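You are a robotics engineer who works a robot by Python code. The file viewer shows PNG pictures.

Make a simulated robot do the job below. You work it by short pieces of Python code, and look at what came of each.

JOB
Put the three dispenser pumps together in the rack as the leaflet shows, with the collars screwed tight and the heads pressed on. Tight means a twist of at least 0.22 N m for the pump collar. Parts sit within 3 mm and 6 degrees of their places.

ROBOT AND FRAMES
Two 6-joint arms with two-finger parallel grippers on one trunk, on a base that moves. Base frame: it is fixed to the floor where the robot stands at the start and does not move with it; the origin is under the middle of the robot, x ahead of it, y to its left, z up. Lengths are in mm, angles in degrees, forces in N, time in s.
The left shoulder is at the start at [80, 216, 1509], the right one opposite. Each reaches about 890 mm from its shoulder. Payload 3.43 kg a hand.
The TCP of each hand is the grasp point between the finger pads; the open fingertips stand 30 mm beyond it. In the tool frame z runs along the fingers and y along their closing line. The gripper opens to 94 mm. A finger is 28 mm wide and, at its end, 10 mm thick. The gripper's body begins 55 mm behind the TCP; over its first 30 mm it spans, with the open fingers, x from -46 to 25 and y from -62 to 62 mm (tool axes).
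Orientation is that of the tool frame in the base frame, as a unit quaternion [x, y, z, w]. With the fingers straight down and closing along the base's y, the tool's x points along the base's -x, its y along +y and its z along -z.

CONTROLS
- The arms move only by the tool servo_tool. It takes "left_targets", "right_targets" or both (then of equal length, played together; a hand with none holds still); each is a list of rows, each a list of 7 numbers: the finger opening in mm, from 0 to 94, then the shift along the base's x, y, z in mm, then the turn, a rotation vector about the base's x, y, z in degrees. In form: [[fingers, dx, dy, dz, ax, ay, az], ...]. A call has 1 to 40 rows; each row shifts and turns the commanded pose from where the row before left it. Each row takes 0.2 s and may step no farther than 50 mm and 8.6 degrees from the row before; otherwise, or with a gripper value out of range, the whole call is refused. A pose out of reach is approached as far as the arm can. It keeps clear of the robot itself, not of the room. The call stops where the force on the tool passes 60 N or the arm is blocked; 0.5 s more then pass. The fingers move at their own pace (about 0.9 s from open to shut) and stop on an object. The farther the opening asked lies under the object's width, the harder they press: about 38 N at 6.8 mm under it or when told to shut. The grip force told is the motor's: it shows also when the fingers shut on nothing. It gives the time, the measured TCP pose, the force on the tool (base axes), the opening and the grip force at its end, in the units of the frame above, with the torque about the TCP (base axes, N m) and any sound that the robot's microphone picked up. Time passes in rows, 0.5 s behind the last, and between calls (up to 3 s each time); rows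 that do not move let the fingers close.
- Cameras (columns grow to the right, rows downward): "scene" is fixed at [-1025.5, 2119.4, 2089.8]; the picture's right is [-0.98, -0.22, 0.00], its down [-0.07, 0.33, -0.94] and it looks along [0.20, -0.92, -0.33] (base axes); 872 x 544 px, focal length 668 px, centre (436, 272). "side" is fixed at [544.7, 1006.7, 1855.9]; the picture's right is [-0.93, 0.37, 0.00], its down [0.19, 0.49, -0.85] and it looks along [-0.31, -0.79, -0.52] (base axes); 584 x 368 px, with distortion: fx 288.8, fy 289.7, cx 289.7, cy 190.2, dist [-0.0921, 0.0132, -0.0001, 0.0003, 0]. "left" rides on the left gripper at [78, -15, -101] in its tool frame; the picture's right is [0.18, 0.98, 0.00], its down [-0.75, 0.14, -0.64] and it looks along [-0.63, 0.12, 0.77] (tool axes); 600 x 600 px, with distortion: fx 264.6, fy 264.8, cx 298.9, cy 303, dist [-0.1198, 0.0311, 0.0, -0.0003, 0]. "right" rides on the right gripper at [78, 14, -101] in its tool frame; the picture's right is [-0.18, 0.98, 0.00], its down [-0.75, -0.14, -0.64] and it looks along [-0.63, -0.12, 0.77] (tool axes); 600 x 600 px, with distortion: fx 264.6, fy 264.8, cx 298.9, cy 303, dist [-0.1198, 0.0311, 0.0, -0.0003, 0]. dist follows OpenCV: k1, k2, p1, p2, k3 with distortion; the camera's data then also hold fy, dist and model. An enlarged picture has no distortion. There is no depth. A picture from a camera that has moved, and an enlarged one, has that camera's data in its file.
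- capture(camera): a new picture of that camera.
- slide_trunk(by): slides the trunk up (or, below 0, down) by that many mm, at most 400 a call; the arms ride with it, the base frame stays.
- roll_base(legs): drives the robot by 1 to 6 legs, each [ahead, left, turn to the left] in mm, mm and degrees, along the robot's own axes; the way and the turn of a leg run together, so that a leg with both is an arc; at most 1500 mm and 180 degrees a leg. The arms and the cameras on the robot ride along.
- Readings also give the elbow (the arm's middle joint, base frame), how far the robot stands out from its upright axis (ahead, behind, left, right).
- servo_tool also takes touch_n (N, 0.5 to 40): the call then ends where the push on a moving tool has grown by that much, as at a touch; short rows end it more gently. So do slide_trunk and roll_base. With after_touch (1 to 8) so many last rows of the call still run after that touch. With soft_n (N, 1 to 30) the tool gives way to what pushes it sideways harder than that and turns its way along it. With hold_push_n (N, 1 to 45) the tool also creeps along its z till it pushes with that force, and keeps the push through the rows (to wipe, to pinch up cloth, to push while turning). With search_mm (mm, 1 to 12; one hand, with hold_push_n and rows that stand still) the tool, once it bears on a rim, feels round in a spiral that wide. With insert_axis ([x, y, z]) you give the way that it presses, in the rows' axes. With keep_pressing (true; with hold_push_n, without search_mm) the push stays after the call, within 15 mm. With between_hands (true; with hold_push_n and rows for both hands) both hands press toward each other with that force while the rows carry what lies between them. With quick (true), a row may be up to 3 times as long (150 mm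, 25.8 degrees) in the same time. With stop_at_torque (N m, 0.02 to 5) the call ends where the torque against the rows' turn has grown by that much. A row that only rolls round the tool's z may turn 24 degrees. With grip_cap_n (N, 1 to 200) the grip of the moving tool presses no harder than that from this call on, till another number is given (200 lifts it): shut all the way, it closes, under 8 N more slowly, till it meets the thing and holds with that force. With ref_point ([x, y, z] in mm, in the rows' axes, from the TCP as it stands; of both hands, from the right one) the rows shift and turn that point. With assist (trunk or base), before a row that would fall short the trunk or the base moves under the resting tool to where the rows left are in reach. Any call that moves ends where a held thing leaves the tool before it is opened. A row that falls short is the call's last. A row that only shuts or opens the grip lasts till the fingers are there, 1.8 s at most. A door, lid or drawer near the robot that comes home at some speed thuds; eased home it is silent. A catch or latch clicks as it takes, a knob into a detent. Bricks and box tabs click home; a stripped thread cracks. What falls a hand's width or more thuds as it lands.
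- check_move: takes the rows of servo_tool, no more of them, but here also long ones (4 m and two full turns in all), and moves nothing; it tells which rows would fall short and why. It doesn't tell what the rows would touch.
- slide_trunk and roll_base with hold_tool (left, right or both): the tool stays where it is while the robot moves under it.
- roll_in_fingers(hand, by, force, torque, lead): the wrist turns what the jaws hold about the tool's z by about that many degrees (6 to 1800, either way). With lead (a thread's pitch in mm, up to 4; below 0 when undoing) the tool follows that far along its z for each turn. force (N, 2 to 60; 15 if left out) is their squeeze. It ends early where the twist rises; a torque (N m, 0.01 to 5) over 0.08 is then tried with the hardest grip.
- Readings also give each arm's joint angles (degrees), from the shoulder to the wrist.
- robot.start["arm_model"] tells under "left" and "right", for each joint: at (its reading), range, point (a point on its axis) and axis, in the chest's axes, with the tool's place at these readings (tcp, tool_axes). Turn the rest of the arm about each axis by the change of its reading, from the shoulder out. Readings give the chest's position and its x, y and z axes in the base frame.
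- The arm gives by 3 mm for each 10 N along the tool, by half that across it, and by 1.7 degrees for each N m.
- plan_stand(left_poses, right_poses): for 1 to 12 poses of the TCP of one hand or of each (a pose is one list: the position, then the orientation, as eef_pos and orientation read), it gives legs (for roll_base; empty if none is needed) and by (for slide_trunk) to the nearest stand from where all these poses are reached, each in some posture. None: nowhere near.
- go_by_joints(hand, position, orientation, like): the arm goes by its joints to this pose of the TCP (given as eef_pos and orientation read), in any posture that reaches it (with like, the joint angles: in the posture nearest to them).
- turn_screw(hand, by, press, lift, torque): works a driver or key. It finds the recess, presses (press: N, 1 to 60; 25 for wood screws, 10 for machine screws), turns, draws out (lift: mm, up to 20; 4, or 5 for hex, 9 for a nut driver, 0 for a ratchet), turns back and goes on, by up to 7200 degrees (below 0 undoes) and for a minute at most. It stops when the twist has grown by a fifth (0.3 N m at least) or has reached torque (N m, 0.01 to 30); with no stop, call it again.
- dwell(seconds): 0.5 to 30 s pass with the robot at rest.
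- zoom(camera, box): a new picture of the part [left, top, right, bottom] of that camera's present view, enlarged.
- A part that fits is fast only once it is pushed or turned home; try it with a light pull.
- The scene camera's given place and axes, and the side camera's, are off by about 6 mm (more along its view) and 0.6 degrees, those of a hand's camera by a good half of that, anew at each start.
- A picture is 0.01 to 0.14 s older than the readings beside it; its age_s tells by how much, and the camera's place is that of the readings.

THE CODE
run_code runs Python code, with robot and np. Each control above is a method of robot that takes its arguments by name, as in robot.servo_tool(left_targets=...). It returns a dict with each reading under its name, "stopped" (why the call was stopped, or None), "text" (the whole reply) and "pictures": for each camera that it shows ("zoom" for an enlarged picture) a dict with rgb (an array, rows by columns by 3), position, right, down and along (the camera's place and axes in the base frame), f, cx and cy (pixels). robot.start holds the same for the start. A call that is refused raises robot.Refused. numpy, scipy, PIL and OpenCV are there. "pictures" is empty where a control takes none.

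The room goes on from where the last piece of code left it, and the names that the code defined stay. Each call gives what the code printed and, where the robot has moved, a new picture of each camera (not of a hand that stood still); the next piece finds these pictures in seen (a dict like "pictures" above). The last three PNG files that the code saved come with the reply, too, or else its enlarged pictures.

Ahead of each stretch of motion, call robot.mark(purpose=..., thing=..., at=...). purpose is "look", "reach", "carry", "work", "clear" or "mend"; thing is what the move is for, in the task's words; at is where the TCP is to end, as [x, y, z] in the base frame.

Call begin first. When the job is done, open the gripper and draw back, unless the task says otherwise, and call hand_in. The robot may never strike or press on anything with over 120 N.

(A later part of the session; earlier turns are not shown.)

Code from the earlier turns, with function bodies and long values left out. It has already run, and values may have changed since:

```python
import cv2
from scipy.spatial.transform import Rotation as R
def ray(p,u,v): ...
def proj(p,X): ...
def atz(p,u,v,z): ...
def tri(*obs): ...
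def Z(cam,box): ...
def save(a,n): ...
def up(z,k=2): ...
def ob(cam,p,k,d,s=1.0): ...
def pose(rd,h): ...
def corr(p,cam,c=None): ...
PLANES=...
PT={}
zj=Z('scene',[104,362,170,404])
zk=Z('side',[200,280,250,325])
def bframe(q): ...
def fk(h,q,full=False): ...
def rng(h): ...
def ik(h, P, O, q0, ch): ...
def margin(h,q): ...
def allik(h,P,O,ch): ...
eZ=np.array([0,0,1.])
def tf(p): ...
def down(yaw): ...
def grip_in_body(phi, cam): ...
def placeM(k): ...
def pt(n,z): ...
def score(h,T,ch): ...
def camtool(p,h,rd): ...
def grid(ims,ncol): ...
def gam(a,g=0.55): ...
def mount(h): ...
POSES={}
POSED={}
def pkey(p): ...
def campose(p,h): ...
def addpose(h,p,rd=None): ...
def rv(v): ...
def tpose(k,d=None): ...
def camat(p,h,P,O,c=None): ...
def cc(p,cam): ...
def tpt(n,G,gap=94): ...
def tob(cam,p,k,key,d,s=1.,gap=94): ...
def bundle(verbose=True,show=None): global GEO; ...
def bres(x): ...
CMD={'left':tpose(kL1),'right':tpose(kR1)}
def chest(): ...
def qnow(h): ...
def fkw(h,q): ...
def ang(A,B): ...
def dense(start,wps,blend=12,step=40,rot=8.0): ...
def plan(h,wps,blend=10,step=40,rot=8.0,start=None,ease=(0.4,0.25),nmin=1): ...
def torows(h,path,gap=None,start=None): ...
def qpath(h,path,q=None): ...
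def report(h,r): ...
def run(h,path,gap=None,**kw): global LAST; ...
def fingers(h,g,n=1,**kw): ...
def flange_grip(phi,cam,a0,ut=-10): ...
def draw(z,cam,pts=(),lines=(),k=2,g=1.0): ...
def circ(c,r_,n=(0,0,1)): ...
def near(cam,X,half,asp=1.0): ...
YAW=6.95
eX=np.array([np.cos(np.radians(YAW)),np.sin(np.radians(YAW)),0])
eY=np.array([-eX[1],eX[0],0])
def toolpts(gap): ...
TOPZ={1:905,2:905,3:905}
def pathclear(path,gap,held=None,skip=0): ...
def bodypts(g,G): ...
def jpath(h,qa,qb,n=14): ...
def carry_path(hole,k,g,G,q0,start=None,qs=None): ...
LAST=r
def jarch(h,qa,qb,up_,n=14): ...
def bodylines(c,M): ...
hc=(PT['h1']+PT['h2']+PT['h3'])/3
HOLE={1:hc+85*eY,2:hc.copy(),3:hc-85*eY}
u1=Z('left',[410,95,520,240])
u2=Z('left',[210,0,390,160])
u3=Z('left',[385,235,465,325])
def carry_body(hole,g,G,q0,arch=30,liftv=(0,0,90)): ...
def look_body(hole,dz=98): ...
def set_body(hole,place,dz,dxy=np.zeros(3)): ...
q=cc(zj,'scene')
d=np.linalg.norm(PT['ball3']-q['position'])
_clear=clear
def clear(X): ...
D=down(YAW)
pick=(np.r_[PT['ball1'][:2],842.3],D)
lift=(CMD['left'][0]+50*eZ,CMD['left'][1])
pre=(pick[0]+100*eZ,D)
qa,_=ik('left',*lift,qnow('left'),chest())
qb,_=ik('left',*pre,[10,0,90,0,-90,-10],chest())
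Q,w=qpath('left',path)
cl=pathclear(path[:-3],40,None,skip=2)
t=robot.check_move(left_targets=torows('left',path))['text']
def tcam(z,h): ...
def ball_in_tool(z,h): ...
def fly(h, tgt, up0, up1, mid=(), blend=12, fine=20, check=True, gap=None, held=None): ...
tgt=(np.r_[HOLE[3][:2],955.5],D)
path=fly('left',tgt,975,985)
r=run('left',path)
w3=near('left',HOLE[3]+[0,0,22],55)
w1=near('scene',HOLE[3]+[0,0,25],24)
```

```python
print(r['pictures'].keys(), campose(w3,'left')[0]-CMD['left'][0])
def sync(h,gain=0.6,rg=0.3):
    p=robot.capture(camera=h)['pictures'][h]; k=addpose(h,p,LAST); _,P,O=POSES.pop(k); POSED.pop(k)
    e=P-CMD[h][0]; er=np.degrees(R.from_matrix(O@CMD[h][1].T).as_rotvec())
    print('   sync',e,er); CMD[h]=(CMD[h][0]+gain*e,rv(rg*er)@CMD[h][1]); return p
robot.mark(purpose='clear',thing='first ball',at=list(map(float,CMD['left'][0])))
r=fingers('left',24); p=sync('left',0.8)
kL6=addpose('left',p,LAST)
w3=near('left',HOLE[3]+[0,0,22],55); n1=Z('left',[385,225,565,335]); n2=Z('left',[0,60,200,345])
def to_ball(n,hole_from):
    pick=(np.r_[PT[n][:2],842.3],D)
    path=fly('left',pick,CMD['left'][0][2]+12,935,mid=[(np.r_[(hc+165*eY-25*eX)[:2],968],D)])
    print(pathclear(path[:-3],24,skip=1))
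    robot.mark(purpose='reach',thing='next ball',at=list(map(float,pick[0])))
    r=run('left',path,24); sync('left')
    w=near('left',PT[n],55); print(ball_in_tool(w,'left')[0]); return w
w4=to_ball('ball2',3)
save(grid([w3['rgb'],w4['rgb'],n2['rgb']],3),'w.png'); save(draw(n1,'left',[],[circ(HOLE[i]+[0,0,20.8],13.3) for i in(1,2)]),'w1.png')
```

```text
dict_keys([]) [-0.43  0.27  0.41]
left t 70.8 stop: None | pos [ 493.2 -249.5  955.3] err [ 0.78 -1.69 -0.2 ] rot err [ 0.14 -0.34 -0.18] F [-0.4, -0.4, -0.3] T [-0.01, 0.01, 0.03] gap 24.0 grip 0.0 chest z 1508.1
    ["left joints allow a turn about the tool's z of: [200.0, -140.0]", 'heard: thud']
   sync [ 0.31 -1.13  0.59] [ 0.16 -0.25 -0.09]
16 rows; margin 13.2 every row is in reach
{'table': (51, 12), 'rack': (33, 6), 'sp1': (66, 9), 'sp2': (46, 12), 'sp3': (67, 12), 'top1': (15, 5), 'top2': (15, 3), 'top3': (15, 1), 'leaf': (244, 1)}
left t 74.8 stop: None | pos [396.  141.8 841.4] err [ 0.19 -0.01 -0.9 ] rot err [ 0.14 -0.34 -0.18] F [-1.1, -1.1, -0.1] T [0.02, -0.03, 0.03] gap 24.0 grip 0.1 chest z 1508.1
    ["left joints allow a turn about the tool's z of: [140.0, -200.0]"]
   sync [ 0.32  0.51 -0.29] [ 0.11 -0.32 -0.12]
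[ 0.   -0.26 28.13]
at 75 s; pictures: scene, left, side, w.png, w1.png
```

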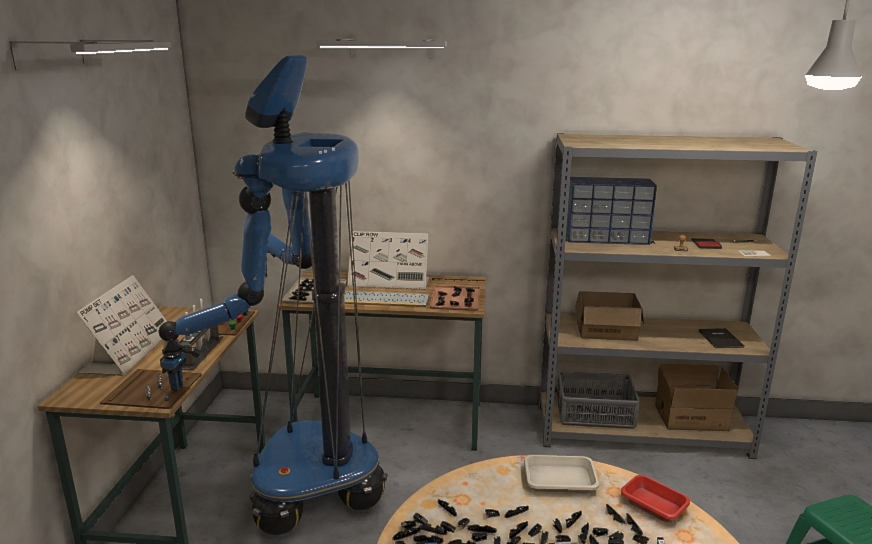

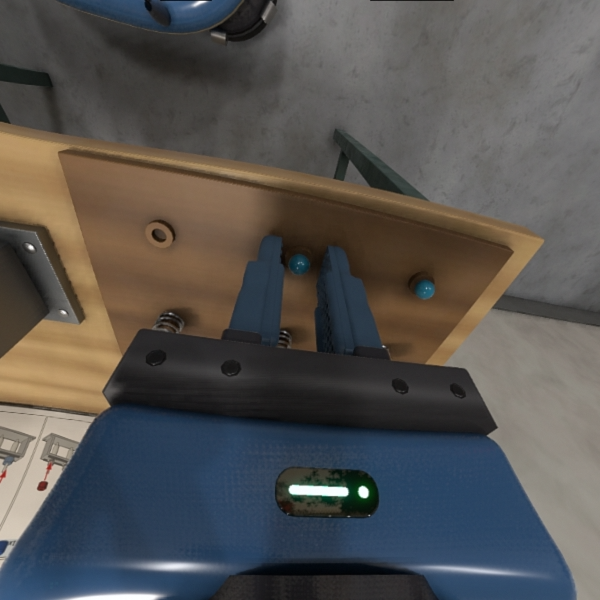

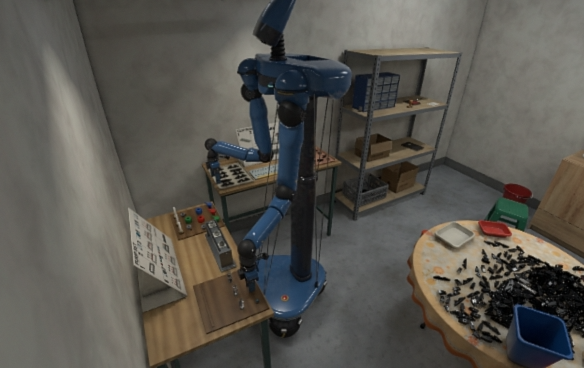

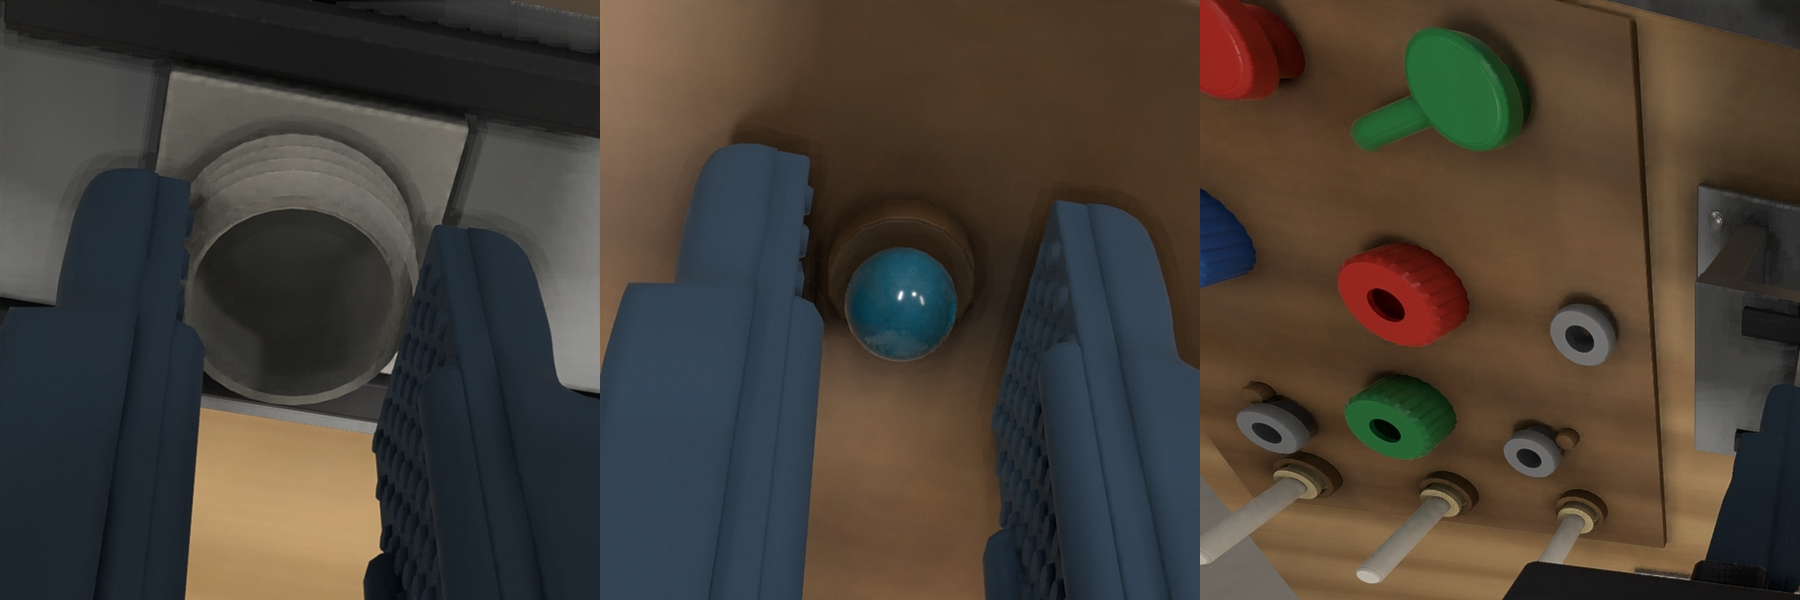

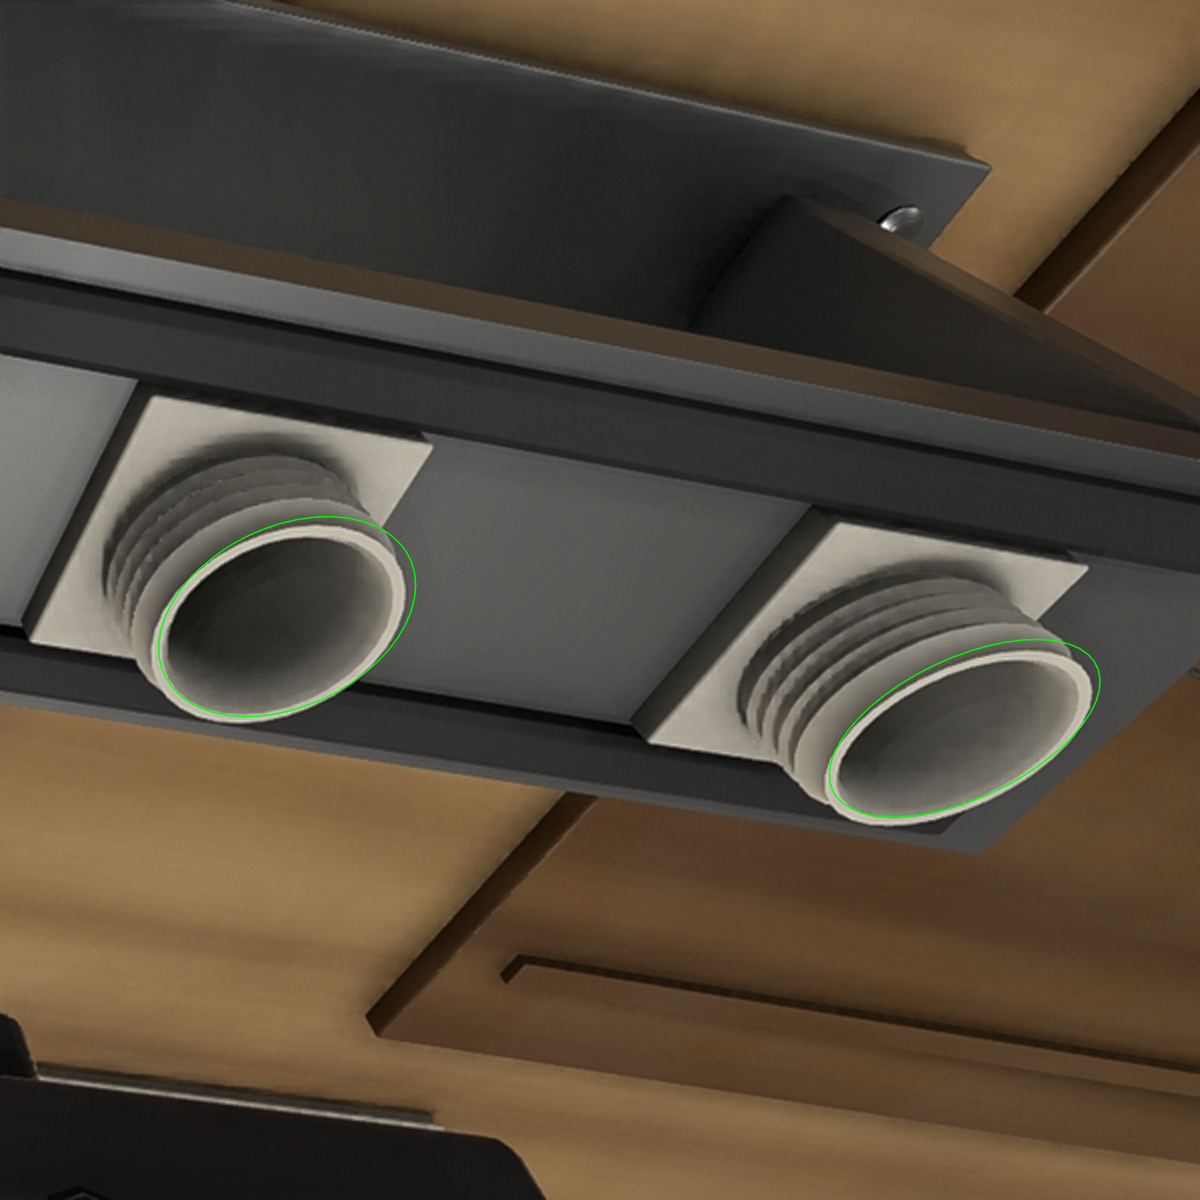

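```python
ob('left',n2,1,dict(cR=(185,305),cG=(185,429),bu1=(378,338),bu2=(329,454),bu3=(67,431),p2t=(170,576),RTbl=(464,547),RTfl=(430,20),RBfr=(501,187)),1)
def ball_to(hole):
    r=fingers('left',8.5); 
    if r['left_finger_gap']<9.5: raise RuntimeError('no ball')
    tgt=(np.r_[HOLE[hole][:2],955.5],D)
    path=fly('left',tgt,940,975,mid=[(np.r_[(hc+165*eY-25*eX)[:2],972],D)]); print(pathclear(path[:-3],12,[[0,0,33]],skip=2))
    robot.mark(purpose='carry',thing=f'ball to body {hole} from the left',at=list(map(float,tgt[0])))
    r=run('left',path); sync('left')
    return near('left',HOLE[hole]+[0,0,22],55)
w3=ball_to(2); w1=near('scene',HOLE[2]+[0,0,25],24)
save(grid([w3['rgb'],w1['rgb']],2),'w.png')
```

```text
left t 75.7 stop: None | pos [396.1 141.6 841.9] err [ 0.1  -0.52 -0.23] rot err [ 0.1  -0.24 -0.15] F [0.8, -0.5, 0.6] T [-0.04, 0.01, -0.02] gap 10.6 grip 16.6 chest z 1508.1
    ["left joints allow a turn about the tool's z of: [140.0, -200.0]"]
14 rows; margin 12.3 every row is in reach
{'table': (81, 2), 'rack': (35, 7), 'sp1': (69, 4), 'sp2': (54, 2), 'sp3': (77, 2), 'top1': (17, 8), 'top2': (21, 10), 'top3': (88, 10), 'leaf': (250, 10)}
left t 78.9 stop: None | pos [ 482.6 -162.4  955.4] err [ 0.46  1.03 -0.1 ] rot err [ 0.14 -0.34 -0.18] F [-0.4, 0.1, -1.2] T [0.07, 0.0, 0.0] gap 10.6 grip 16.7 chest z 1508.1
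    ["left joints allow a turn about the tool's z of: [190.0, -150.0]"]
   sync [ 0.12  1.48 -0.54] [ 0.15 -0.26 -0.08]
at 79 s; pictures: scene, left, side, w.png
```

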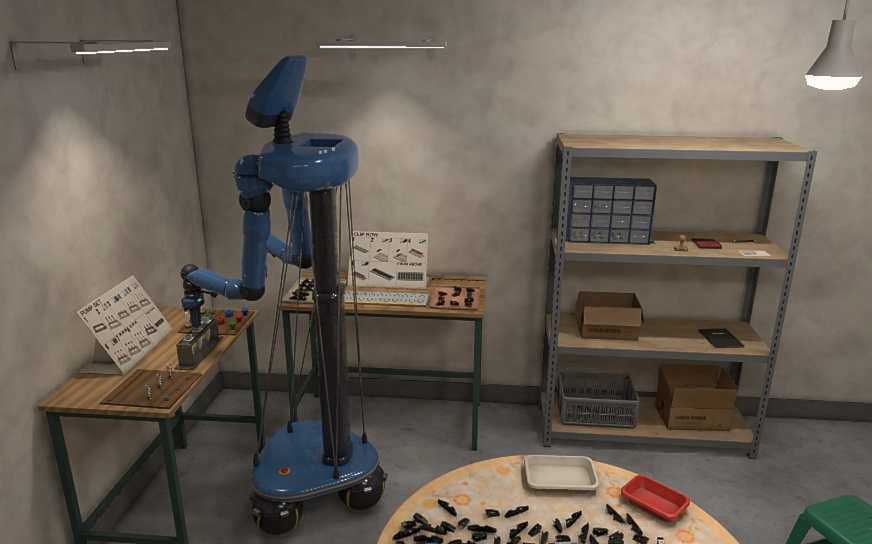

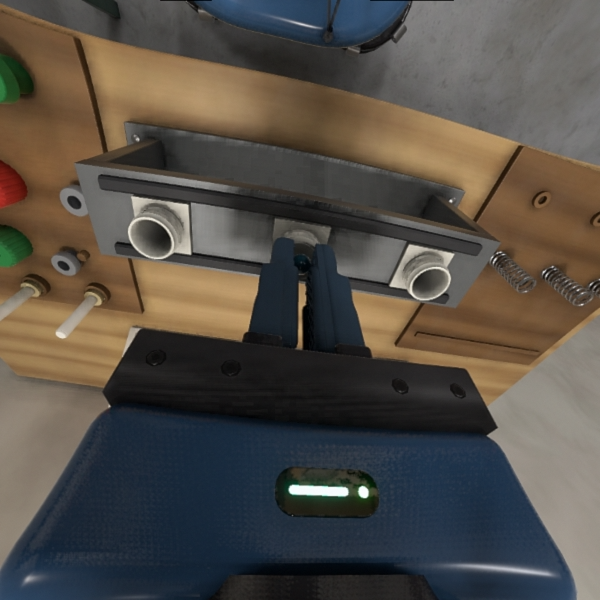

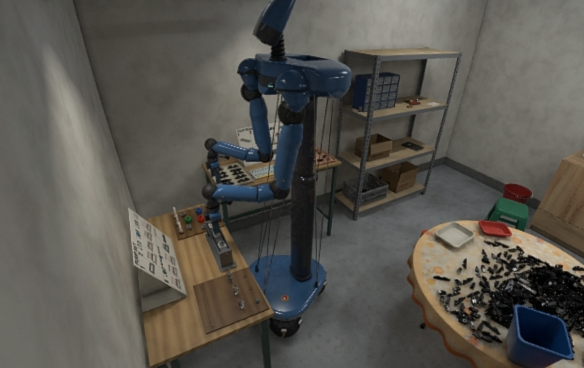

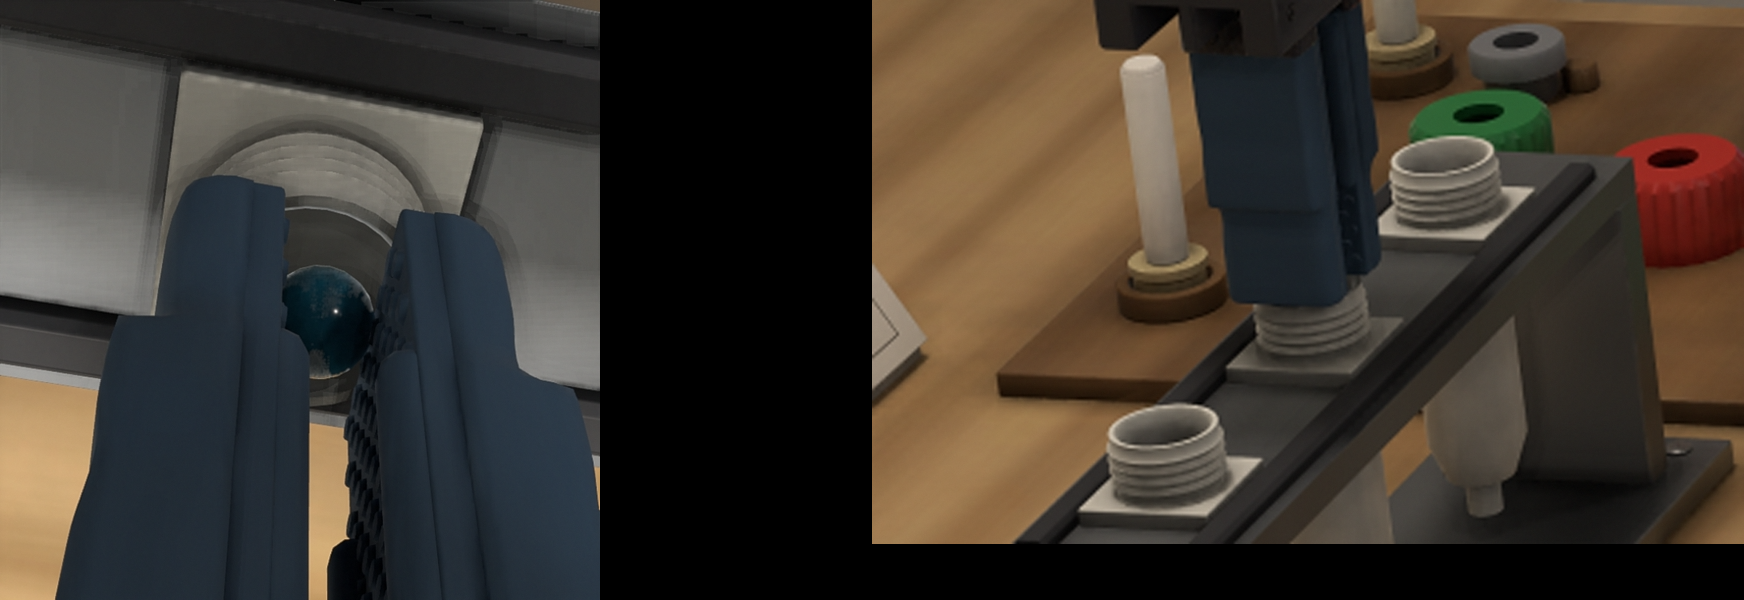

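```python
robot.mark(purpose='clear',thing='second ball',at=list(map(float,CMD['left'][0])))
r=fingers('left',24); p=sync('left',0.3); kL7=addpose('left',p,LAST)
n3=near('left',HOLE[3]+[0,0,22],55); n4=near('left',HOLE[2]+[0,0,22],55); n5=near('left',HOLE[1]+[0,0,22],55)
w4=to_ball('ball3',2)
b=ball_in_tool(w4,'left')[0]
if abs(b[1])<2.5 and b[2]<29.3:
    w3=ball_to(1)
save(grid([n3['rgb'],n4['rgb'],n5['rgb'],w4['rgb'],w3['rgb']],3),'w.png')
```

```text
left t 79.6 stop: None | pos [ 482.7 -162.4  955.1] err [ 0.49  0.15 -0.07] rot err [ 0.09 -0.26 -0.16] F [-0.3, 0.0, 0.1] T [0.0, 0.01, -0.01] gap 23.3 grip 0.0 chest z 1508.1
    ["left joints allow a turn about the tool's z of: [190.0, -150.0]"]
   sync [ 0.2   0.58 -0.47] [ 0.1  -0.18 -0.06]
16 rows; margin 13.2 every row is in reach
{'table': (50, 12), 'rack': (32, 1), 'sp1': (68, 7), 'sp2': (64, 9), 'sp3': (46, 12), 'top1': (14, 2), 'top2': (14, 1), 'top3': (82, 1), 'leaf': (245, 1)}
left t 83.4 stop: None | pos [387.8 219.9 843. ] err [-0.74 -1.29  0.7 ] rot err [-0.24  0.21  0.05] F [-0.4, -0.4, -0.6] T [0.0, 0.01, 0.02] gap 23.3 grip 0.0 chest z 1508.1
    ["left joints allow a turn about the tool's z of: [130.0, -210.0]"]
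   sync [-0.83 -0.05  0.85] [-0.18  0.24  0.02]
[ 0.    1.37 26.05]
left t 84.2 stop: None | pos [387.3 220.6 842.6] err [-0.74 -0.56 -0.21] rot err [-0.08  0.15  0.04] F [0.1, 1.5, 0.9] T [0.03, 0.03, -0.01] gap 10.4 grip 16.4 chest z 1508.1
    ["left joints allow a turn about the tool's z of: [130.0, -210.0]"]
14 rows; margin 12.2 every row is in reach
{'table': (80, 2), 'rack': (36, 10), 'sp1': (72, 6), 'sp2': (68, 4), 'sp3': (54, 2), 'top1': (21, 10), 'top2': (86, 10), 'top3': (169, 10), 'leaf': (253, 10)}
left t 87.5 stop: None | pos [470.1 -79.7 955.8] err [-1.75 -0.64  0.3 ] rot err [-0.14  0.34  0.05] F [-0.3, -0.1, -0.9] T [0.02, 0.0, 0.02] gap 10.4 grip 15.5 chest z 1508.1
    ["left joints allow a turn about the tool's z of: [180.0, -160.0]"]
   sync [-1.17 -0.74 -0.22] [-0.1   0.29  0.05]
at 87 s; pictures: scene, left, side, w.png
```

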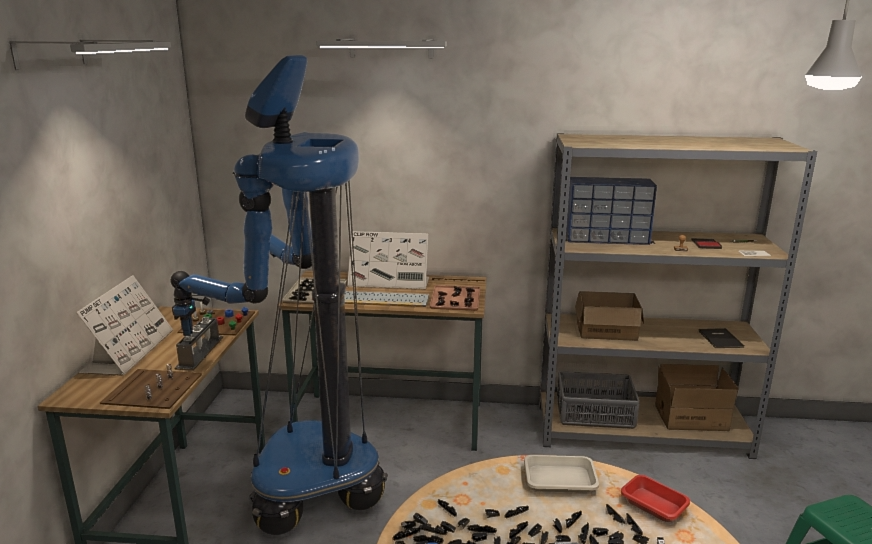

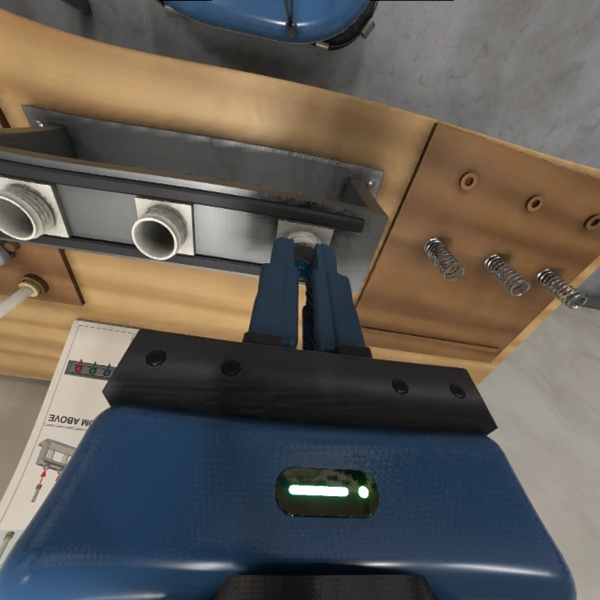

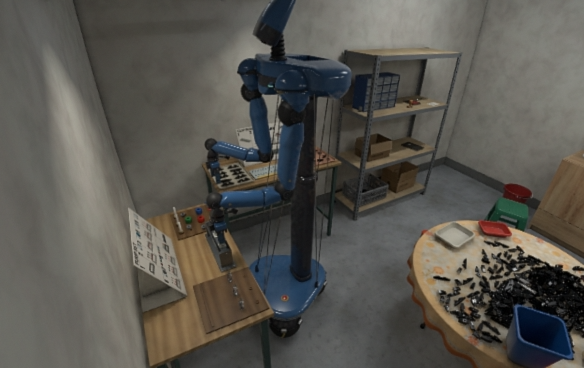

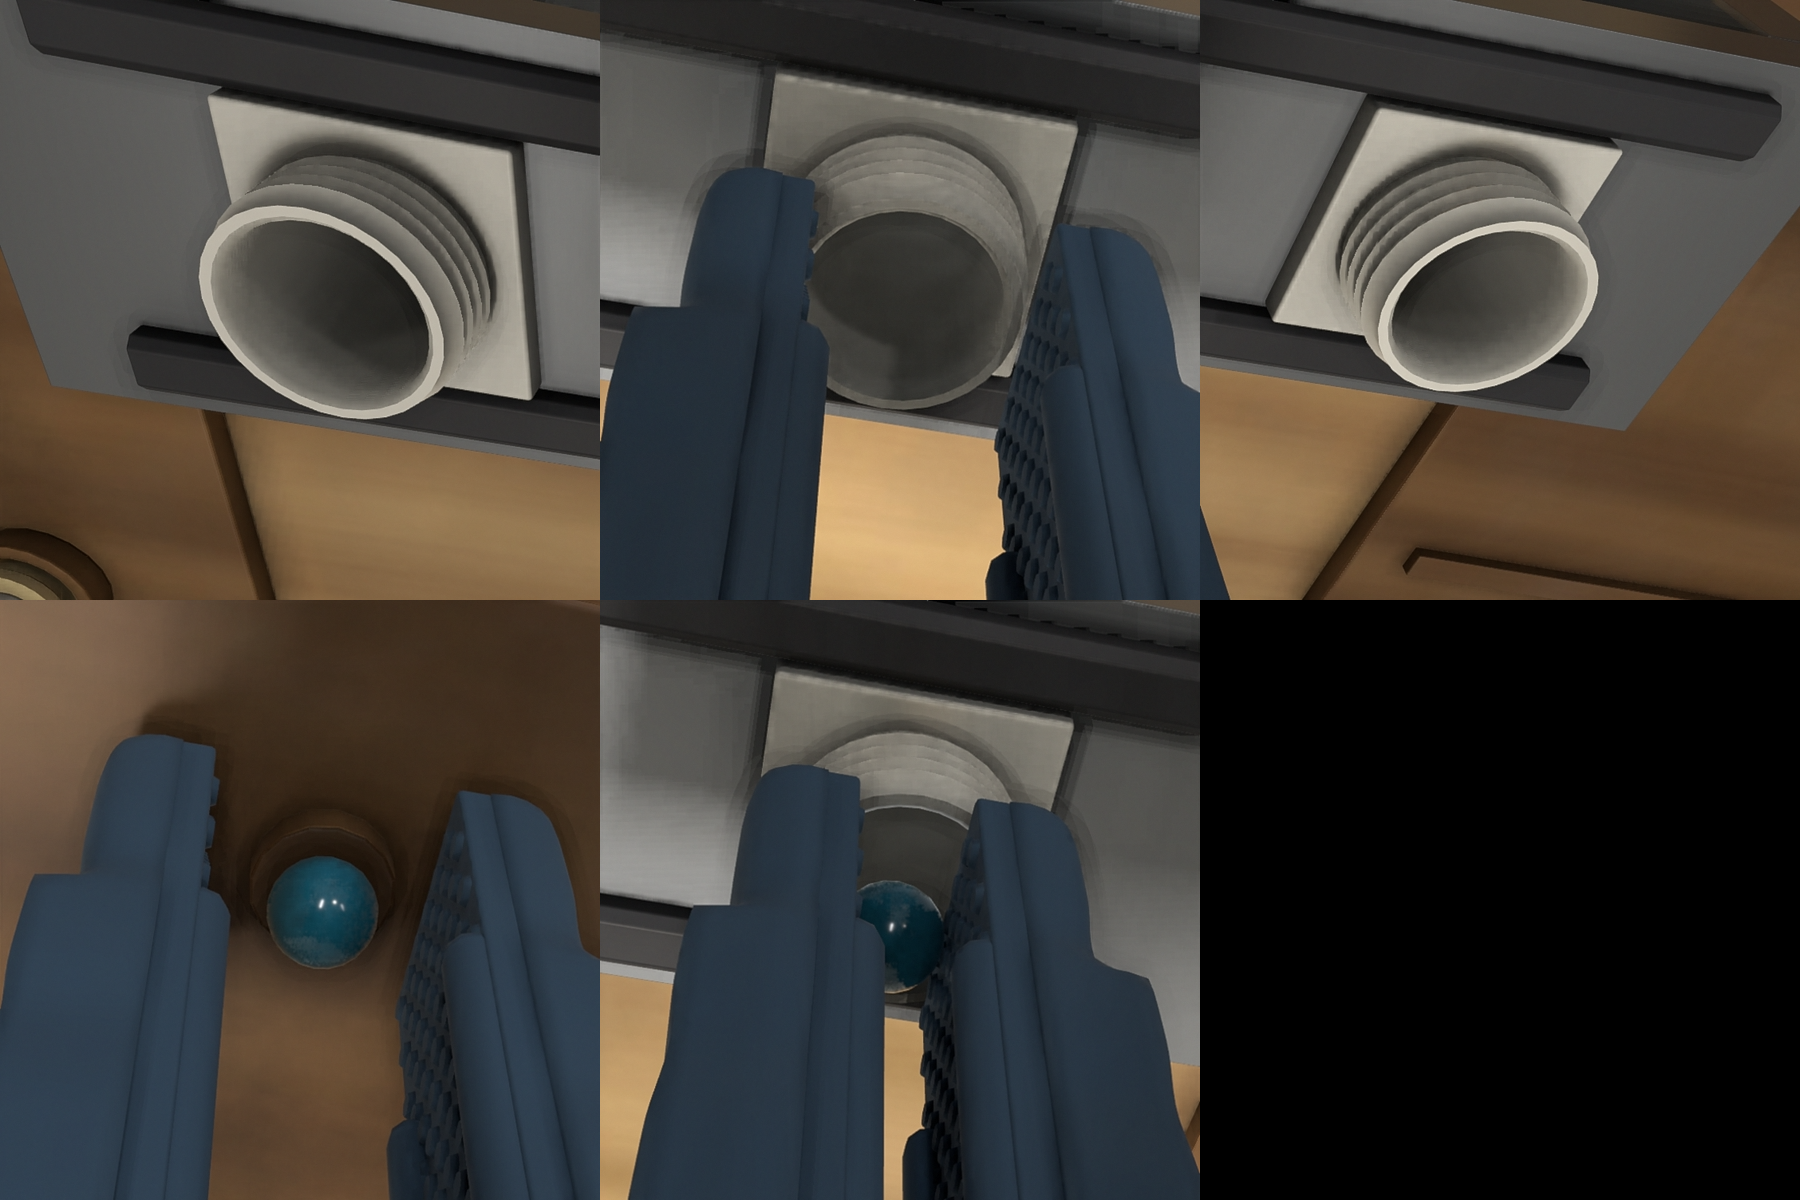

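```python
CMD['left']=(CMD['left'][0],rv([-0.07,0.13,0.02])@CMD['left'][1])
robot.mark(purpose='clear',thing='third ball',at=list(map(float,CMD['left'][0])))
r=fingers('left',30); p=robot.capture(camera='left')['pictures']['left']; kL8=addpose('left',p,LAST)
n6=near('left',HOLE[3]+[0,0,22],55); n7=near('left',HOLE[2]+[0,0,22],55); n8=near('left',HOLE[1]+[0,0,22],55)
def to_spring(n,z0):
    pick=(np.r_[PT[n][:2],877.],D)
    path=fly('left',pick,z0,935,mid=[(np.r_[(hc+175*eY+10*eX)[:2],968],D)])
    print(pathclear(path[:-3],30,skip=1))
    robot.mark(purpose='reach',thing='next spring',at=list(map(float,pick[0])))
    r=run('left',path,30); sync('left',0.3,0)
    return near('left',PT[n]-[0,0,25],70)
w4=to_spring('sp1t',968)
w1=near('scene',PT['sp1t']-[0,0,15],26)
save(grid([n6['rgb'],n7['rgb'],n8['rgb']],3),'w1.png')
save(grid([draw(w4,'left',[],[circ(PT['sp1t'],9.1),circ(PT['sp1t']-[0,0,55],9.1)],k=1),w1['rgb']],2),'w.png')
```

```text
left t 88.2 stop: None | pos [470.2 -79.7 955.5] err [-0.95 -0.2   0.13] rot err [-0.03  0.12  0.01] F [0.3, -0.5, 1.4] T [0.04, 0.0, 0.02] gap 29.4 grip 0.0 chest z 1508.1
    ["left joints allow a turn about the tool's z of: [180.0, -160.0]"]
9 rows; margin 13.3 every row is in reach
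{'table': (83, 5), 'rack': (33, 2), 'sp1': (28, 5), 'sp2': (54, 5), 'sp3': (129, 5), 'top1': (15, 1), 'top2': (75, 1), 'top3': (158, 1), 'leaf': (199, 5)}
left t 90.4 stop: None | pos [471.9  68.7 876.9] err [-0.37  0.11 -0.1 ] rot err [-0.11 -0.12 -0.07] F [0.0, -0.2, -0.3] T [0.02, 0.0, 0.01] gap 29.4 grip 0.1 chest z 1508.1
    ["left joints allow a turn about the tool's z of: [150.0, -180.0]"]
   sync [-0.29  0.12 -0.84] [-0.11 -0.16 -0.05]
at 90 s; pictures: scene, left, side, w1.png, w.png
```

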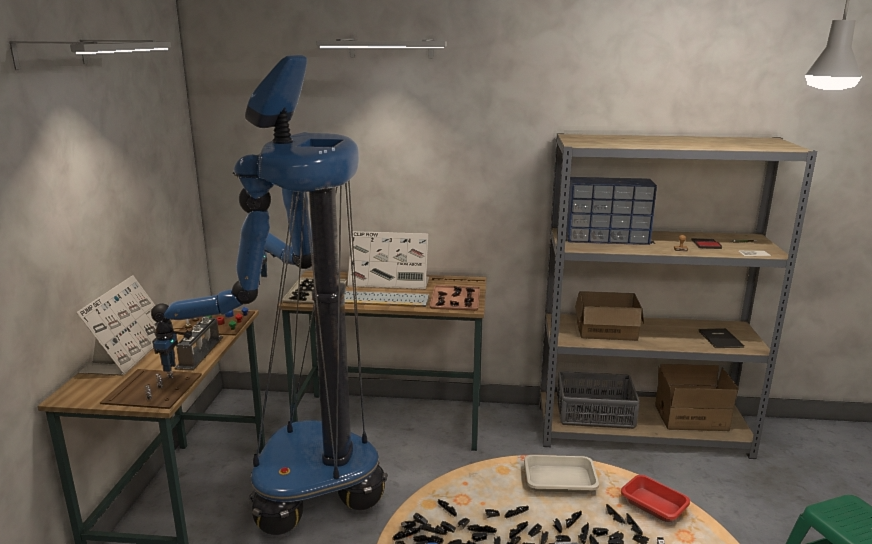

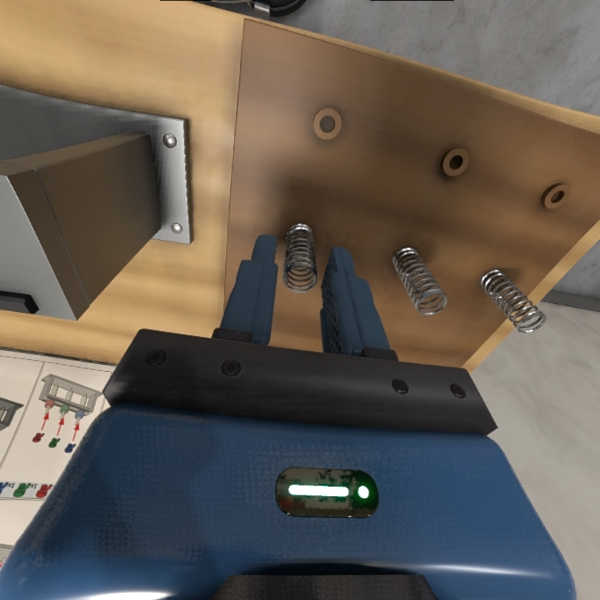

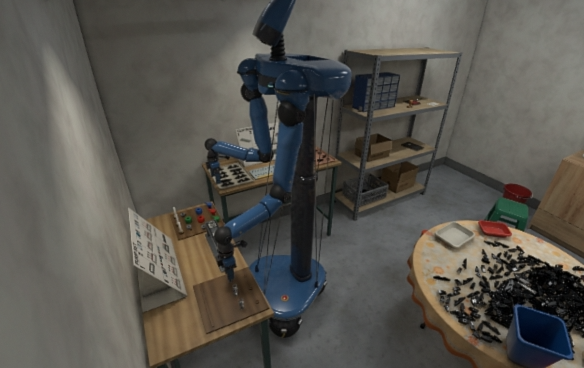

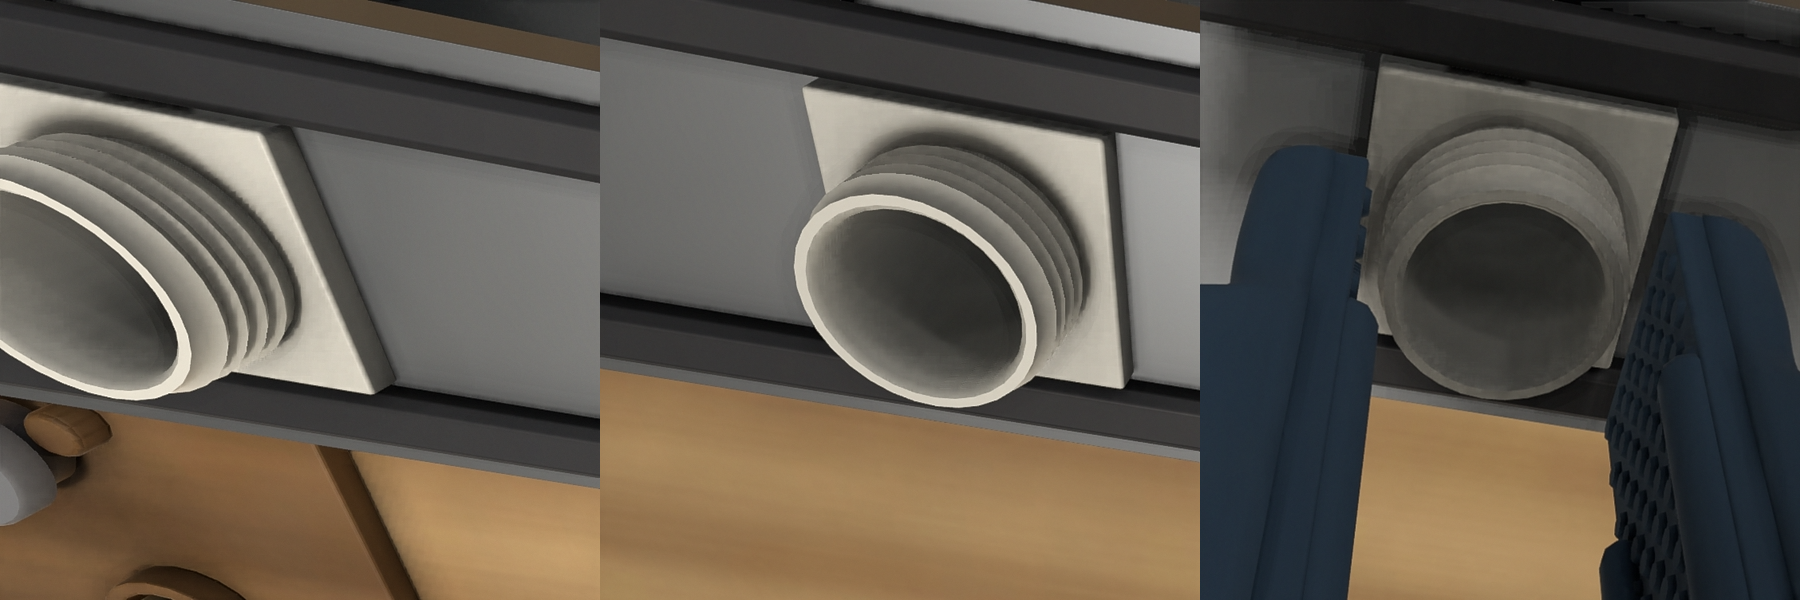

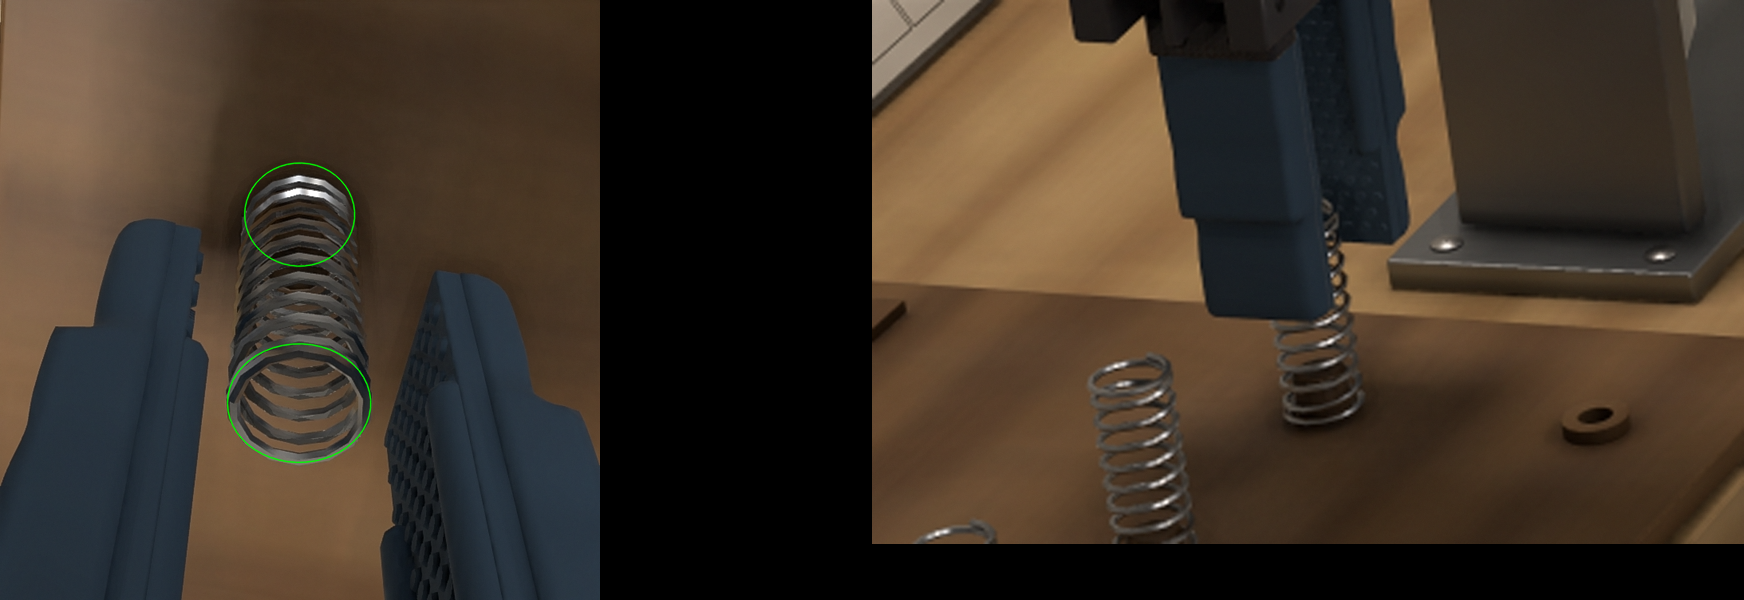

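```python
from scipy.ndimage import map_coordinates, gaussian_filter
from scipy.optimize import minimize
def fitring(z,cam,c0,rings,q=None,free='img',span=2.0,n=(0,0,1),chan=None):
    # rings: list of (radius, dz, sign): sign +1 = brighter outside, -1 = brighter inside, 0 = any
    q=q or cc(z,cam); a=z['rgb'].astype(float); g=np.sqrt(a.mean(2)+4) if chan is None else chan(a)
    c0=np.array(c0,float); dist=(c0-q['position'])@q['along']; ppm=q['f']/dist
    g=gaussian_filter(g,max(0.8,0.15*ppm)); dl=max(0.3,1.2/ppm)
    def samp(P): uv=proj(q,P)-0.5; return map_coordinates(g,[uv[:,1],uv[:,0]],order=1,mode='nearest')
    def sc(v):
        c=c0+np.array([v[0],v[1],0]); s_=0
        for r_,dz,sg in rings:
            cz=c+dz*np.array(n); d=samp(circ(cz,r_+dl,n))-samp(circ(cz,r_-dl,n)); d=np.abs(d) if sg==0 else sg*d
            s_+=np.tanh(d/1.5).mean()
        return -s_
    gs=np.arange(-span,span+.01,0.25); best=min(((sc((x,y)),x,y) for x in gs for y in gs))
    o=minimize(sc,best[1:],method='Nelder-Mead',options=dict(xatol=.01,fatol=1e-4,initial_simplex=np.array(best[1:])+[[0,0],[.2,0],[0,.2]]))
    c=c0+np.r_[o.x,0]; return c,proj(q,c)[0],-o.fun/len(rings)
sn=near('scene',HOLE[2]+[0,0,20],26); dn=near('side',HOLE[2]+[0,0,20],26)
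for ro,ri in((13,11.5),(13,11.7),(12.9,11.4),(13.1,11.6),(13.0,11.3)):
    print(ro,ri,fitring(n7,'left',HOLE[2]+[0,0,20.8],[(ro,0,-1),(ri,0,1)]))
RIM=[(13,0,-1),(11.5,0,1)]; ims=[]
for z,cam,hs in((n1,'left',(1,2)),(n3,'left',(3,)),(n4,'left',(2,)),(n5,'left',(1,)),(n7,'left',(2,)),(n8,'left',(1,)),(sn,'scene',(1,2,3)),(dn,'side',(1,2,3))):
    L=[];d={}
    for i in hs:
        c,uv,q_=fitring(z,cam,HOLE[i]+[0,0,20.8],RIM,span=2.5); print(cam,i,c-HOLE[i],uv,round(q_,2)); L+=[circ(c,13),circ(c,11.5)]
        if q_>0.25: d[f'n{i}']=uv
    ob(cam,z,1,d,0.8); ims.append(draw(z,cam,[],L,k=1)[:600,:600] if cam!='scene' else draw(z,cam,[],L,k=1)[:,136:736])
PLANES.append(['n1','n2','n3'])
bundle(show=['n1','n2','n3','h1','h2','h3'])
save(grid(ims,4),'w.png')
```

```text
13 11.5 (array([ 482.21, -163.75,  922.48]), array([317.65, 307.35]), np.float64(0.8662364798257067))
13 11.7 (array([ 482.22, -163.75,  922.48]), array([317.58, 307.4 ]), np.float64(0.926682181321743))
12.9 11.4 (array([ 482.12, -163.7 ,  922.48]), array([318.07, 306.82]), np.float64(0.8056242866136137))
13.1 11.6 (array([ 482.28, -163.8 ,  922.48]), array([317.19, 307.75]), np.float64(0.9178770017507789))
13.0 11.3 (array([ 482.04, -163.64,  922.48]), array([318.53, 306.31]), np.float64(0.8266480623635355))
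left 1 [ 1.34  0.57 20.8 ] [477.35 371.13] 0.8
left 2 [ 1.17 -0.28 20.8 ] [138.11 314.74] 0.85
left 3 [ 1.22  0.32 20.8 ] [324.24 318.52] 0.81
left 2 [ 1.4   0.37 20.8 ] [299.33 310.32] 0.28
left 1 [ 1.36  1.61 20.8 ] [286.21 310.48] 0.8
left 2 [ 0.07 -0.31 20.8 ] [317.65 307.35] 0.87
left 1 [ 0.23  0.38 20.8 ] [301.94 301.5 ] 0.39
scene 1 [-0.49 -0.23 20.8 ] [294.9 408.3] 0.01
scene 2 [ 0.37  0.04 20.8 ] [434.24 269.45] 0.69
scene 3 [ 0.41  0.3  20.8 ] [568.61 138.55] 0.62
side 1 [-0.95 -1.77 20.8 ] [351.06 292.61] 0.0
side 2 [ 0.89  0.1  20.8 ] [291.82 183.71] 0.25
side 3 [ 0.55  0.55 20.8 ] [241.72  81.01] 0.8
{'scene': array([-0.41,  0.31, -0.11,  3.49, -0.8 ,  0.45]), 'side': array([-0.28, -0.16, -0.2 , -4.84,  0.39,  6.1 ]), 'left': array([ 0.29, -0.03, -0.16, -0.67,  0.43, -0.01]), 'right': array([-0.06,  0.19,  0.15, -0.27, -0.49,  0.75])} 
GEO [ 13.7   29.97   0.73  24.25  21.58  39.38 -64.05   7.49  15.86 -48.53] 
poses [array([-0.06, -0.01,  0.05, -0.03, -0.28, -0.12]), array([ 0.03,  0.03,  0.01,  0.24,  0.07, -0.04]), array([0.01, 0.  , 0.02, 0.03, 0.21, 0.08]), array([ 0.  , -0.02,  0.09, -0.29,  0.4 , -0.1 ]), array([-0.01,  0.01, -0.01, -0.37, -0.34, -0.55]), array([-0.01, -0.01,  0.03,  0.35,  0.31,  0.25])]
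n1 [472.5 -78.3 922.4] [0.3 0.4 0.5] | n2 [ 482.8 -163.5  922.4] [0.3 0.3 0.4] | n3 [ 492.9 -247.6  922.4] [0.3 0.4 0.5] | h1 [472.1 -79.3 901.6] [0.4 0.3 0.4] | h2 [ 482.3 -163.8  901.5] [0.4 0.4 0.4] | h3 [ 492.5 -247.6  901.7] [0.4 0.4 0.4] | 
rms 0.5025129874888756 [(('left', 'bu2'), array([-0.3,  2.5])), (('scene', ('pad', 1, -1)), array([3.2, 0.3]))]
at 90 s; pictures: none, as the robot has not moved
```

```python
NK={i:PT[f'n{i}'].copy() for i in(1,2,3)}
def spring_over(hole):
    r=fingers('left',15.5)
    tgt=(np.r_[NK[hole][:2],922.4+70.5+5],D)
    path=fly('left',tgt,975,1015,mid=[(np.r_[(hc+170*eY+10*eX)[:2],1012],D)]); print(pathclear(path[:-3],18,[[9,0,71],[-9,0,71],[0,9,71],[0,-9,71]],skip=3)); print(np.array([p for p,o in path[:3]])-CMD['left'][0])
    robot.mark(purpose='carry',thing=f'spring to body {hole} from the left',at=[float(NK[hole][0]),float(NK[hole][1]),955.])
    r=run('left',path)
    L=[circ(NK[hole]+[0,0,dz],9.1) for dz in(8.5,60)]+[circ(NK[hole],11.7)]
    w3=near('left',NK[hole]+[0,0,25],60); w1=near('scene',NK[hole]+[0,0,25],24); w2=near('side',NK[hole]+[0,0,25],20)
    save(grid([draw(w3,'left',[],L,k=1),draw(w1,'scene',[],L,k=1)[:,136:736],draw(w2,'side',[],L,k=1)],3),'w.png')
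spring_over(3)
```

```text
left t 91.5 stop: None | pos [472.2  68.7 877.4] err [0.01 0.08 0.65] rot err [-0.11 -0.12 -0.07] F [0.4, 0.0, 0.6] T [0.0, 0.01, -0.01] gap 18.4 grip 15.1 chest z 1508.1
    ["left joints allow a turn about the tool's z of: [150.0, -180.0]"]
14 rows; margin 5.6 every row is in reach
{'table': (109, 3), 'rack': (36, 5), 'sp1': (53, 3), 'sp2': (98, 3), 'sp3': (171, 3), 'top1': (19, 6), 'top2': (20, 8), 'top3': (23, 10), 'leaf': (221, 3)}
[[ 0.    0.   13.66]
 [ 0.    0.   40.98]
 [-0.   -0.29 80.01]]
left t 94.8 stop: None | pos [ 492.8 -247.5  998.1] err [-0.13  0.07  0.2 ] rot err [ 0.01 -0.23 -0.07] F [0.1, -0.9, -0.3] T [0.04, -0.02, -0.02] gap 18.4 grip 14.8 chest z 1508.1
    ["left joints allow a turn about the tool's z of: [200.0, -140.0]"]
at 95 s; pictures: scene, left, side, w.png
```

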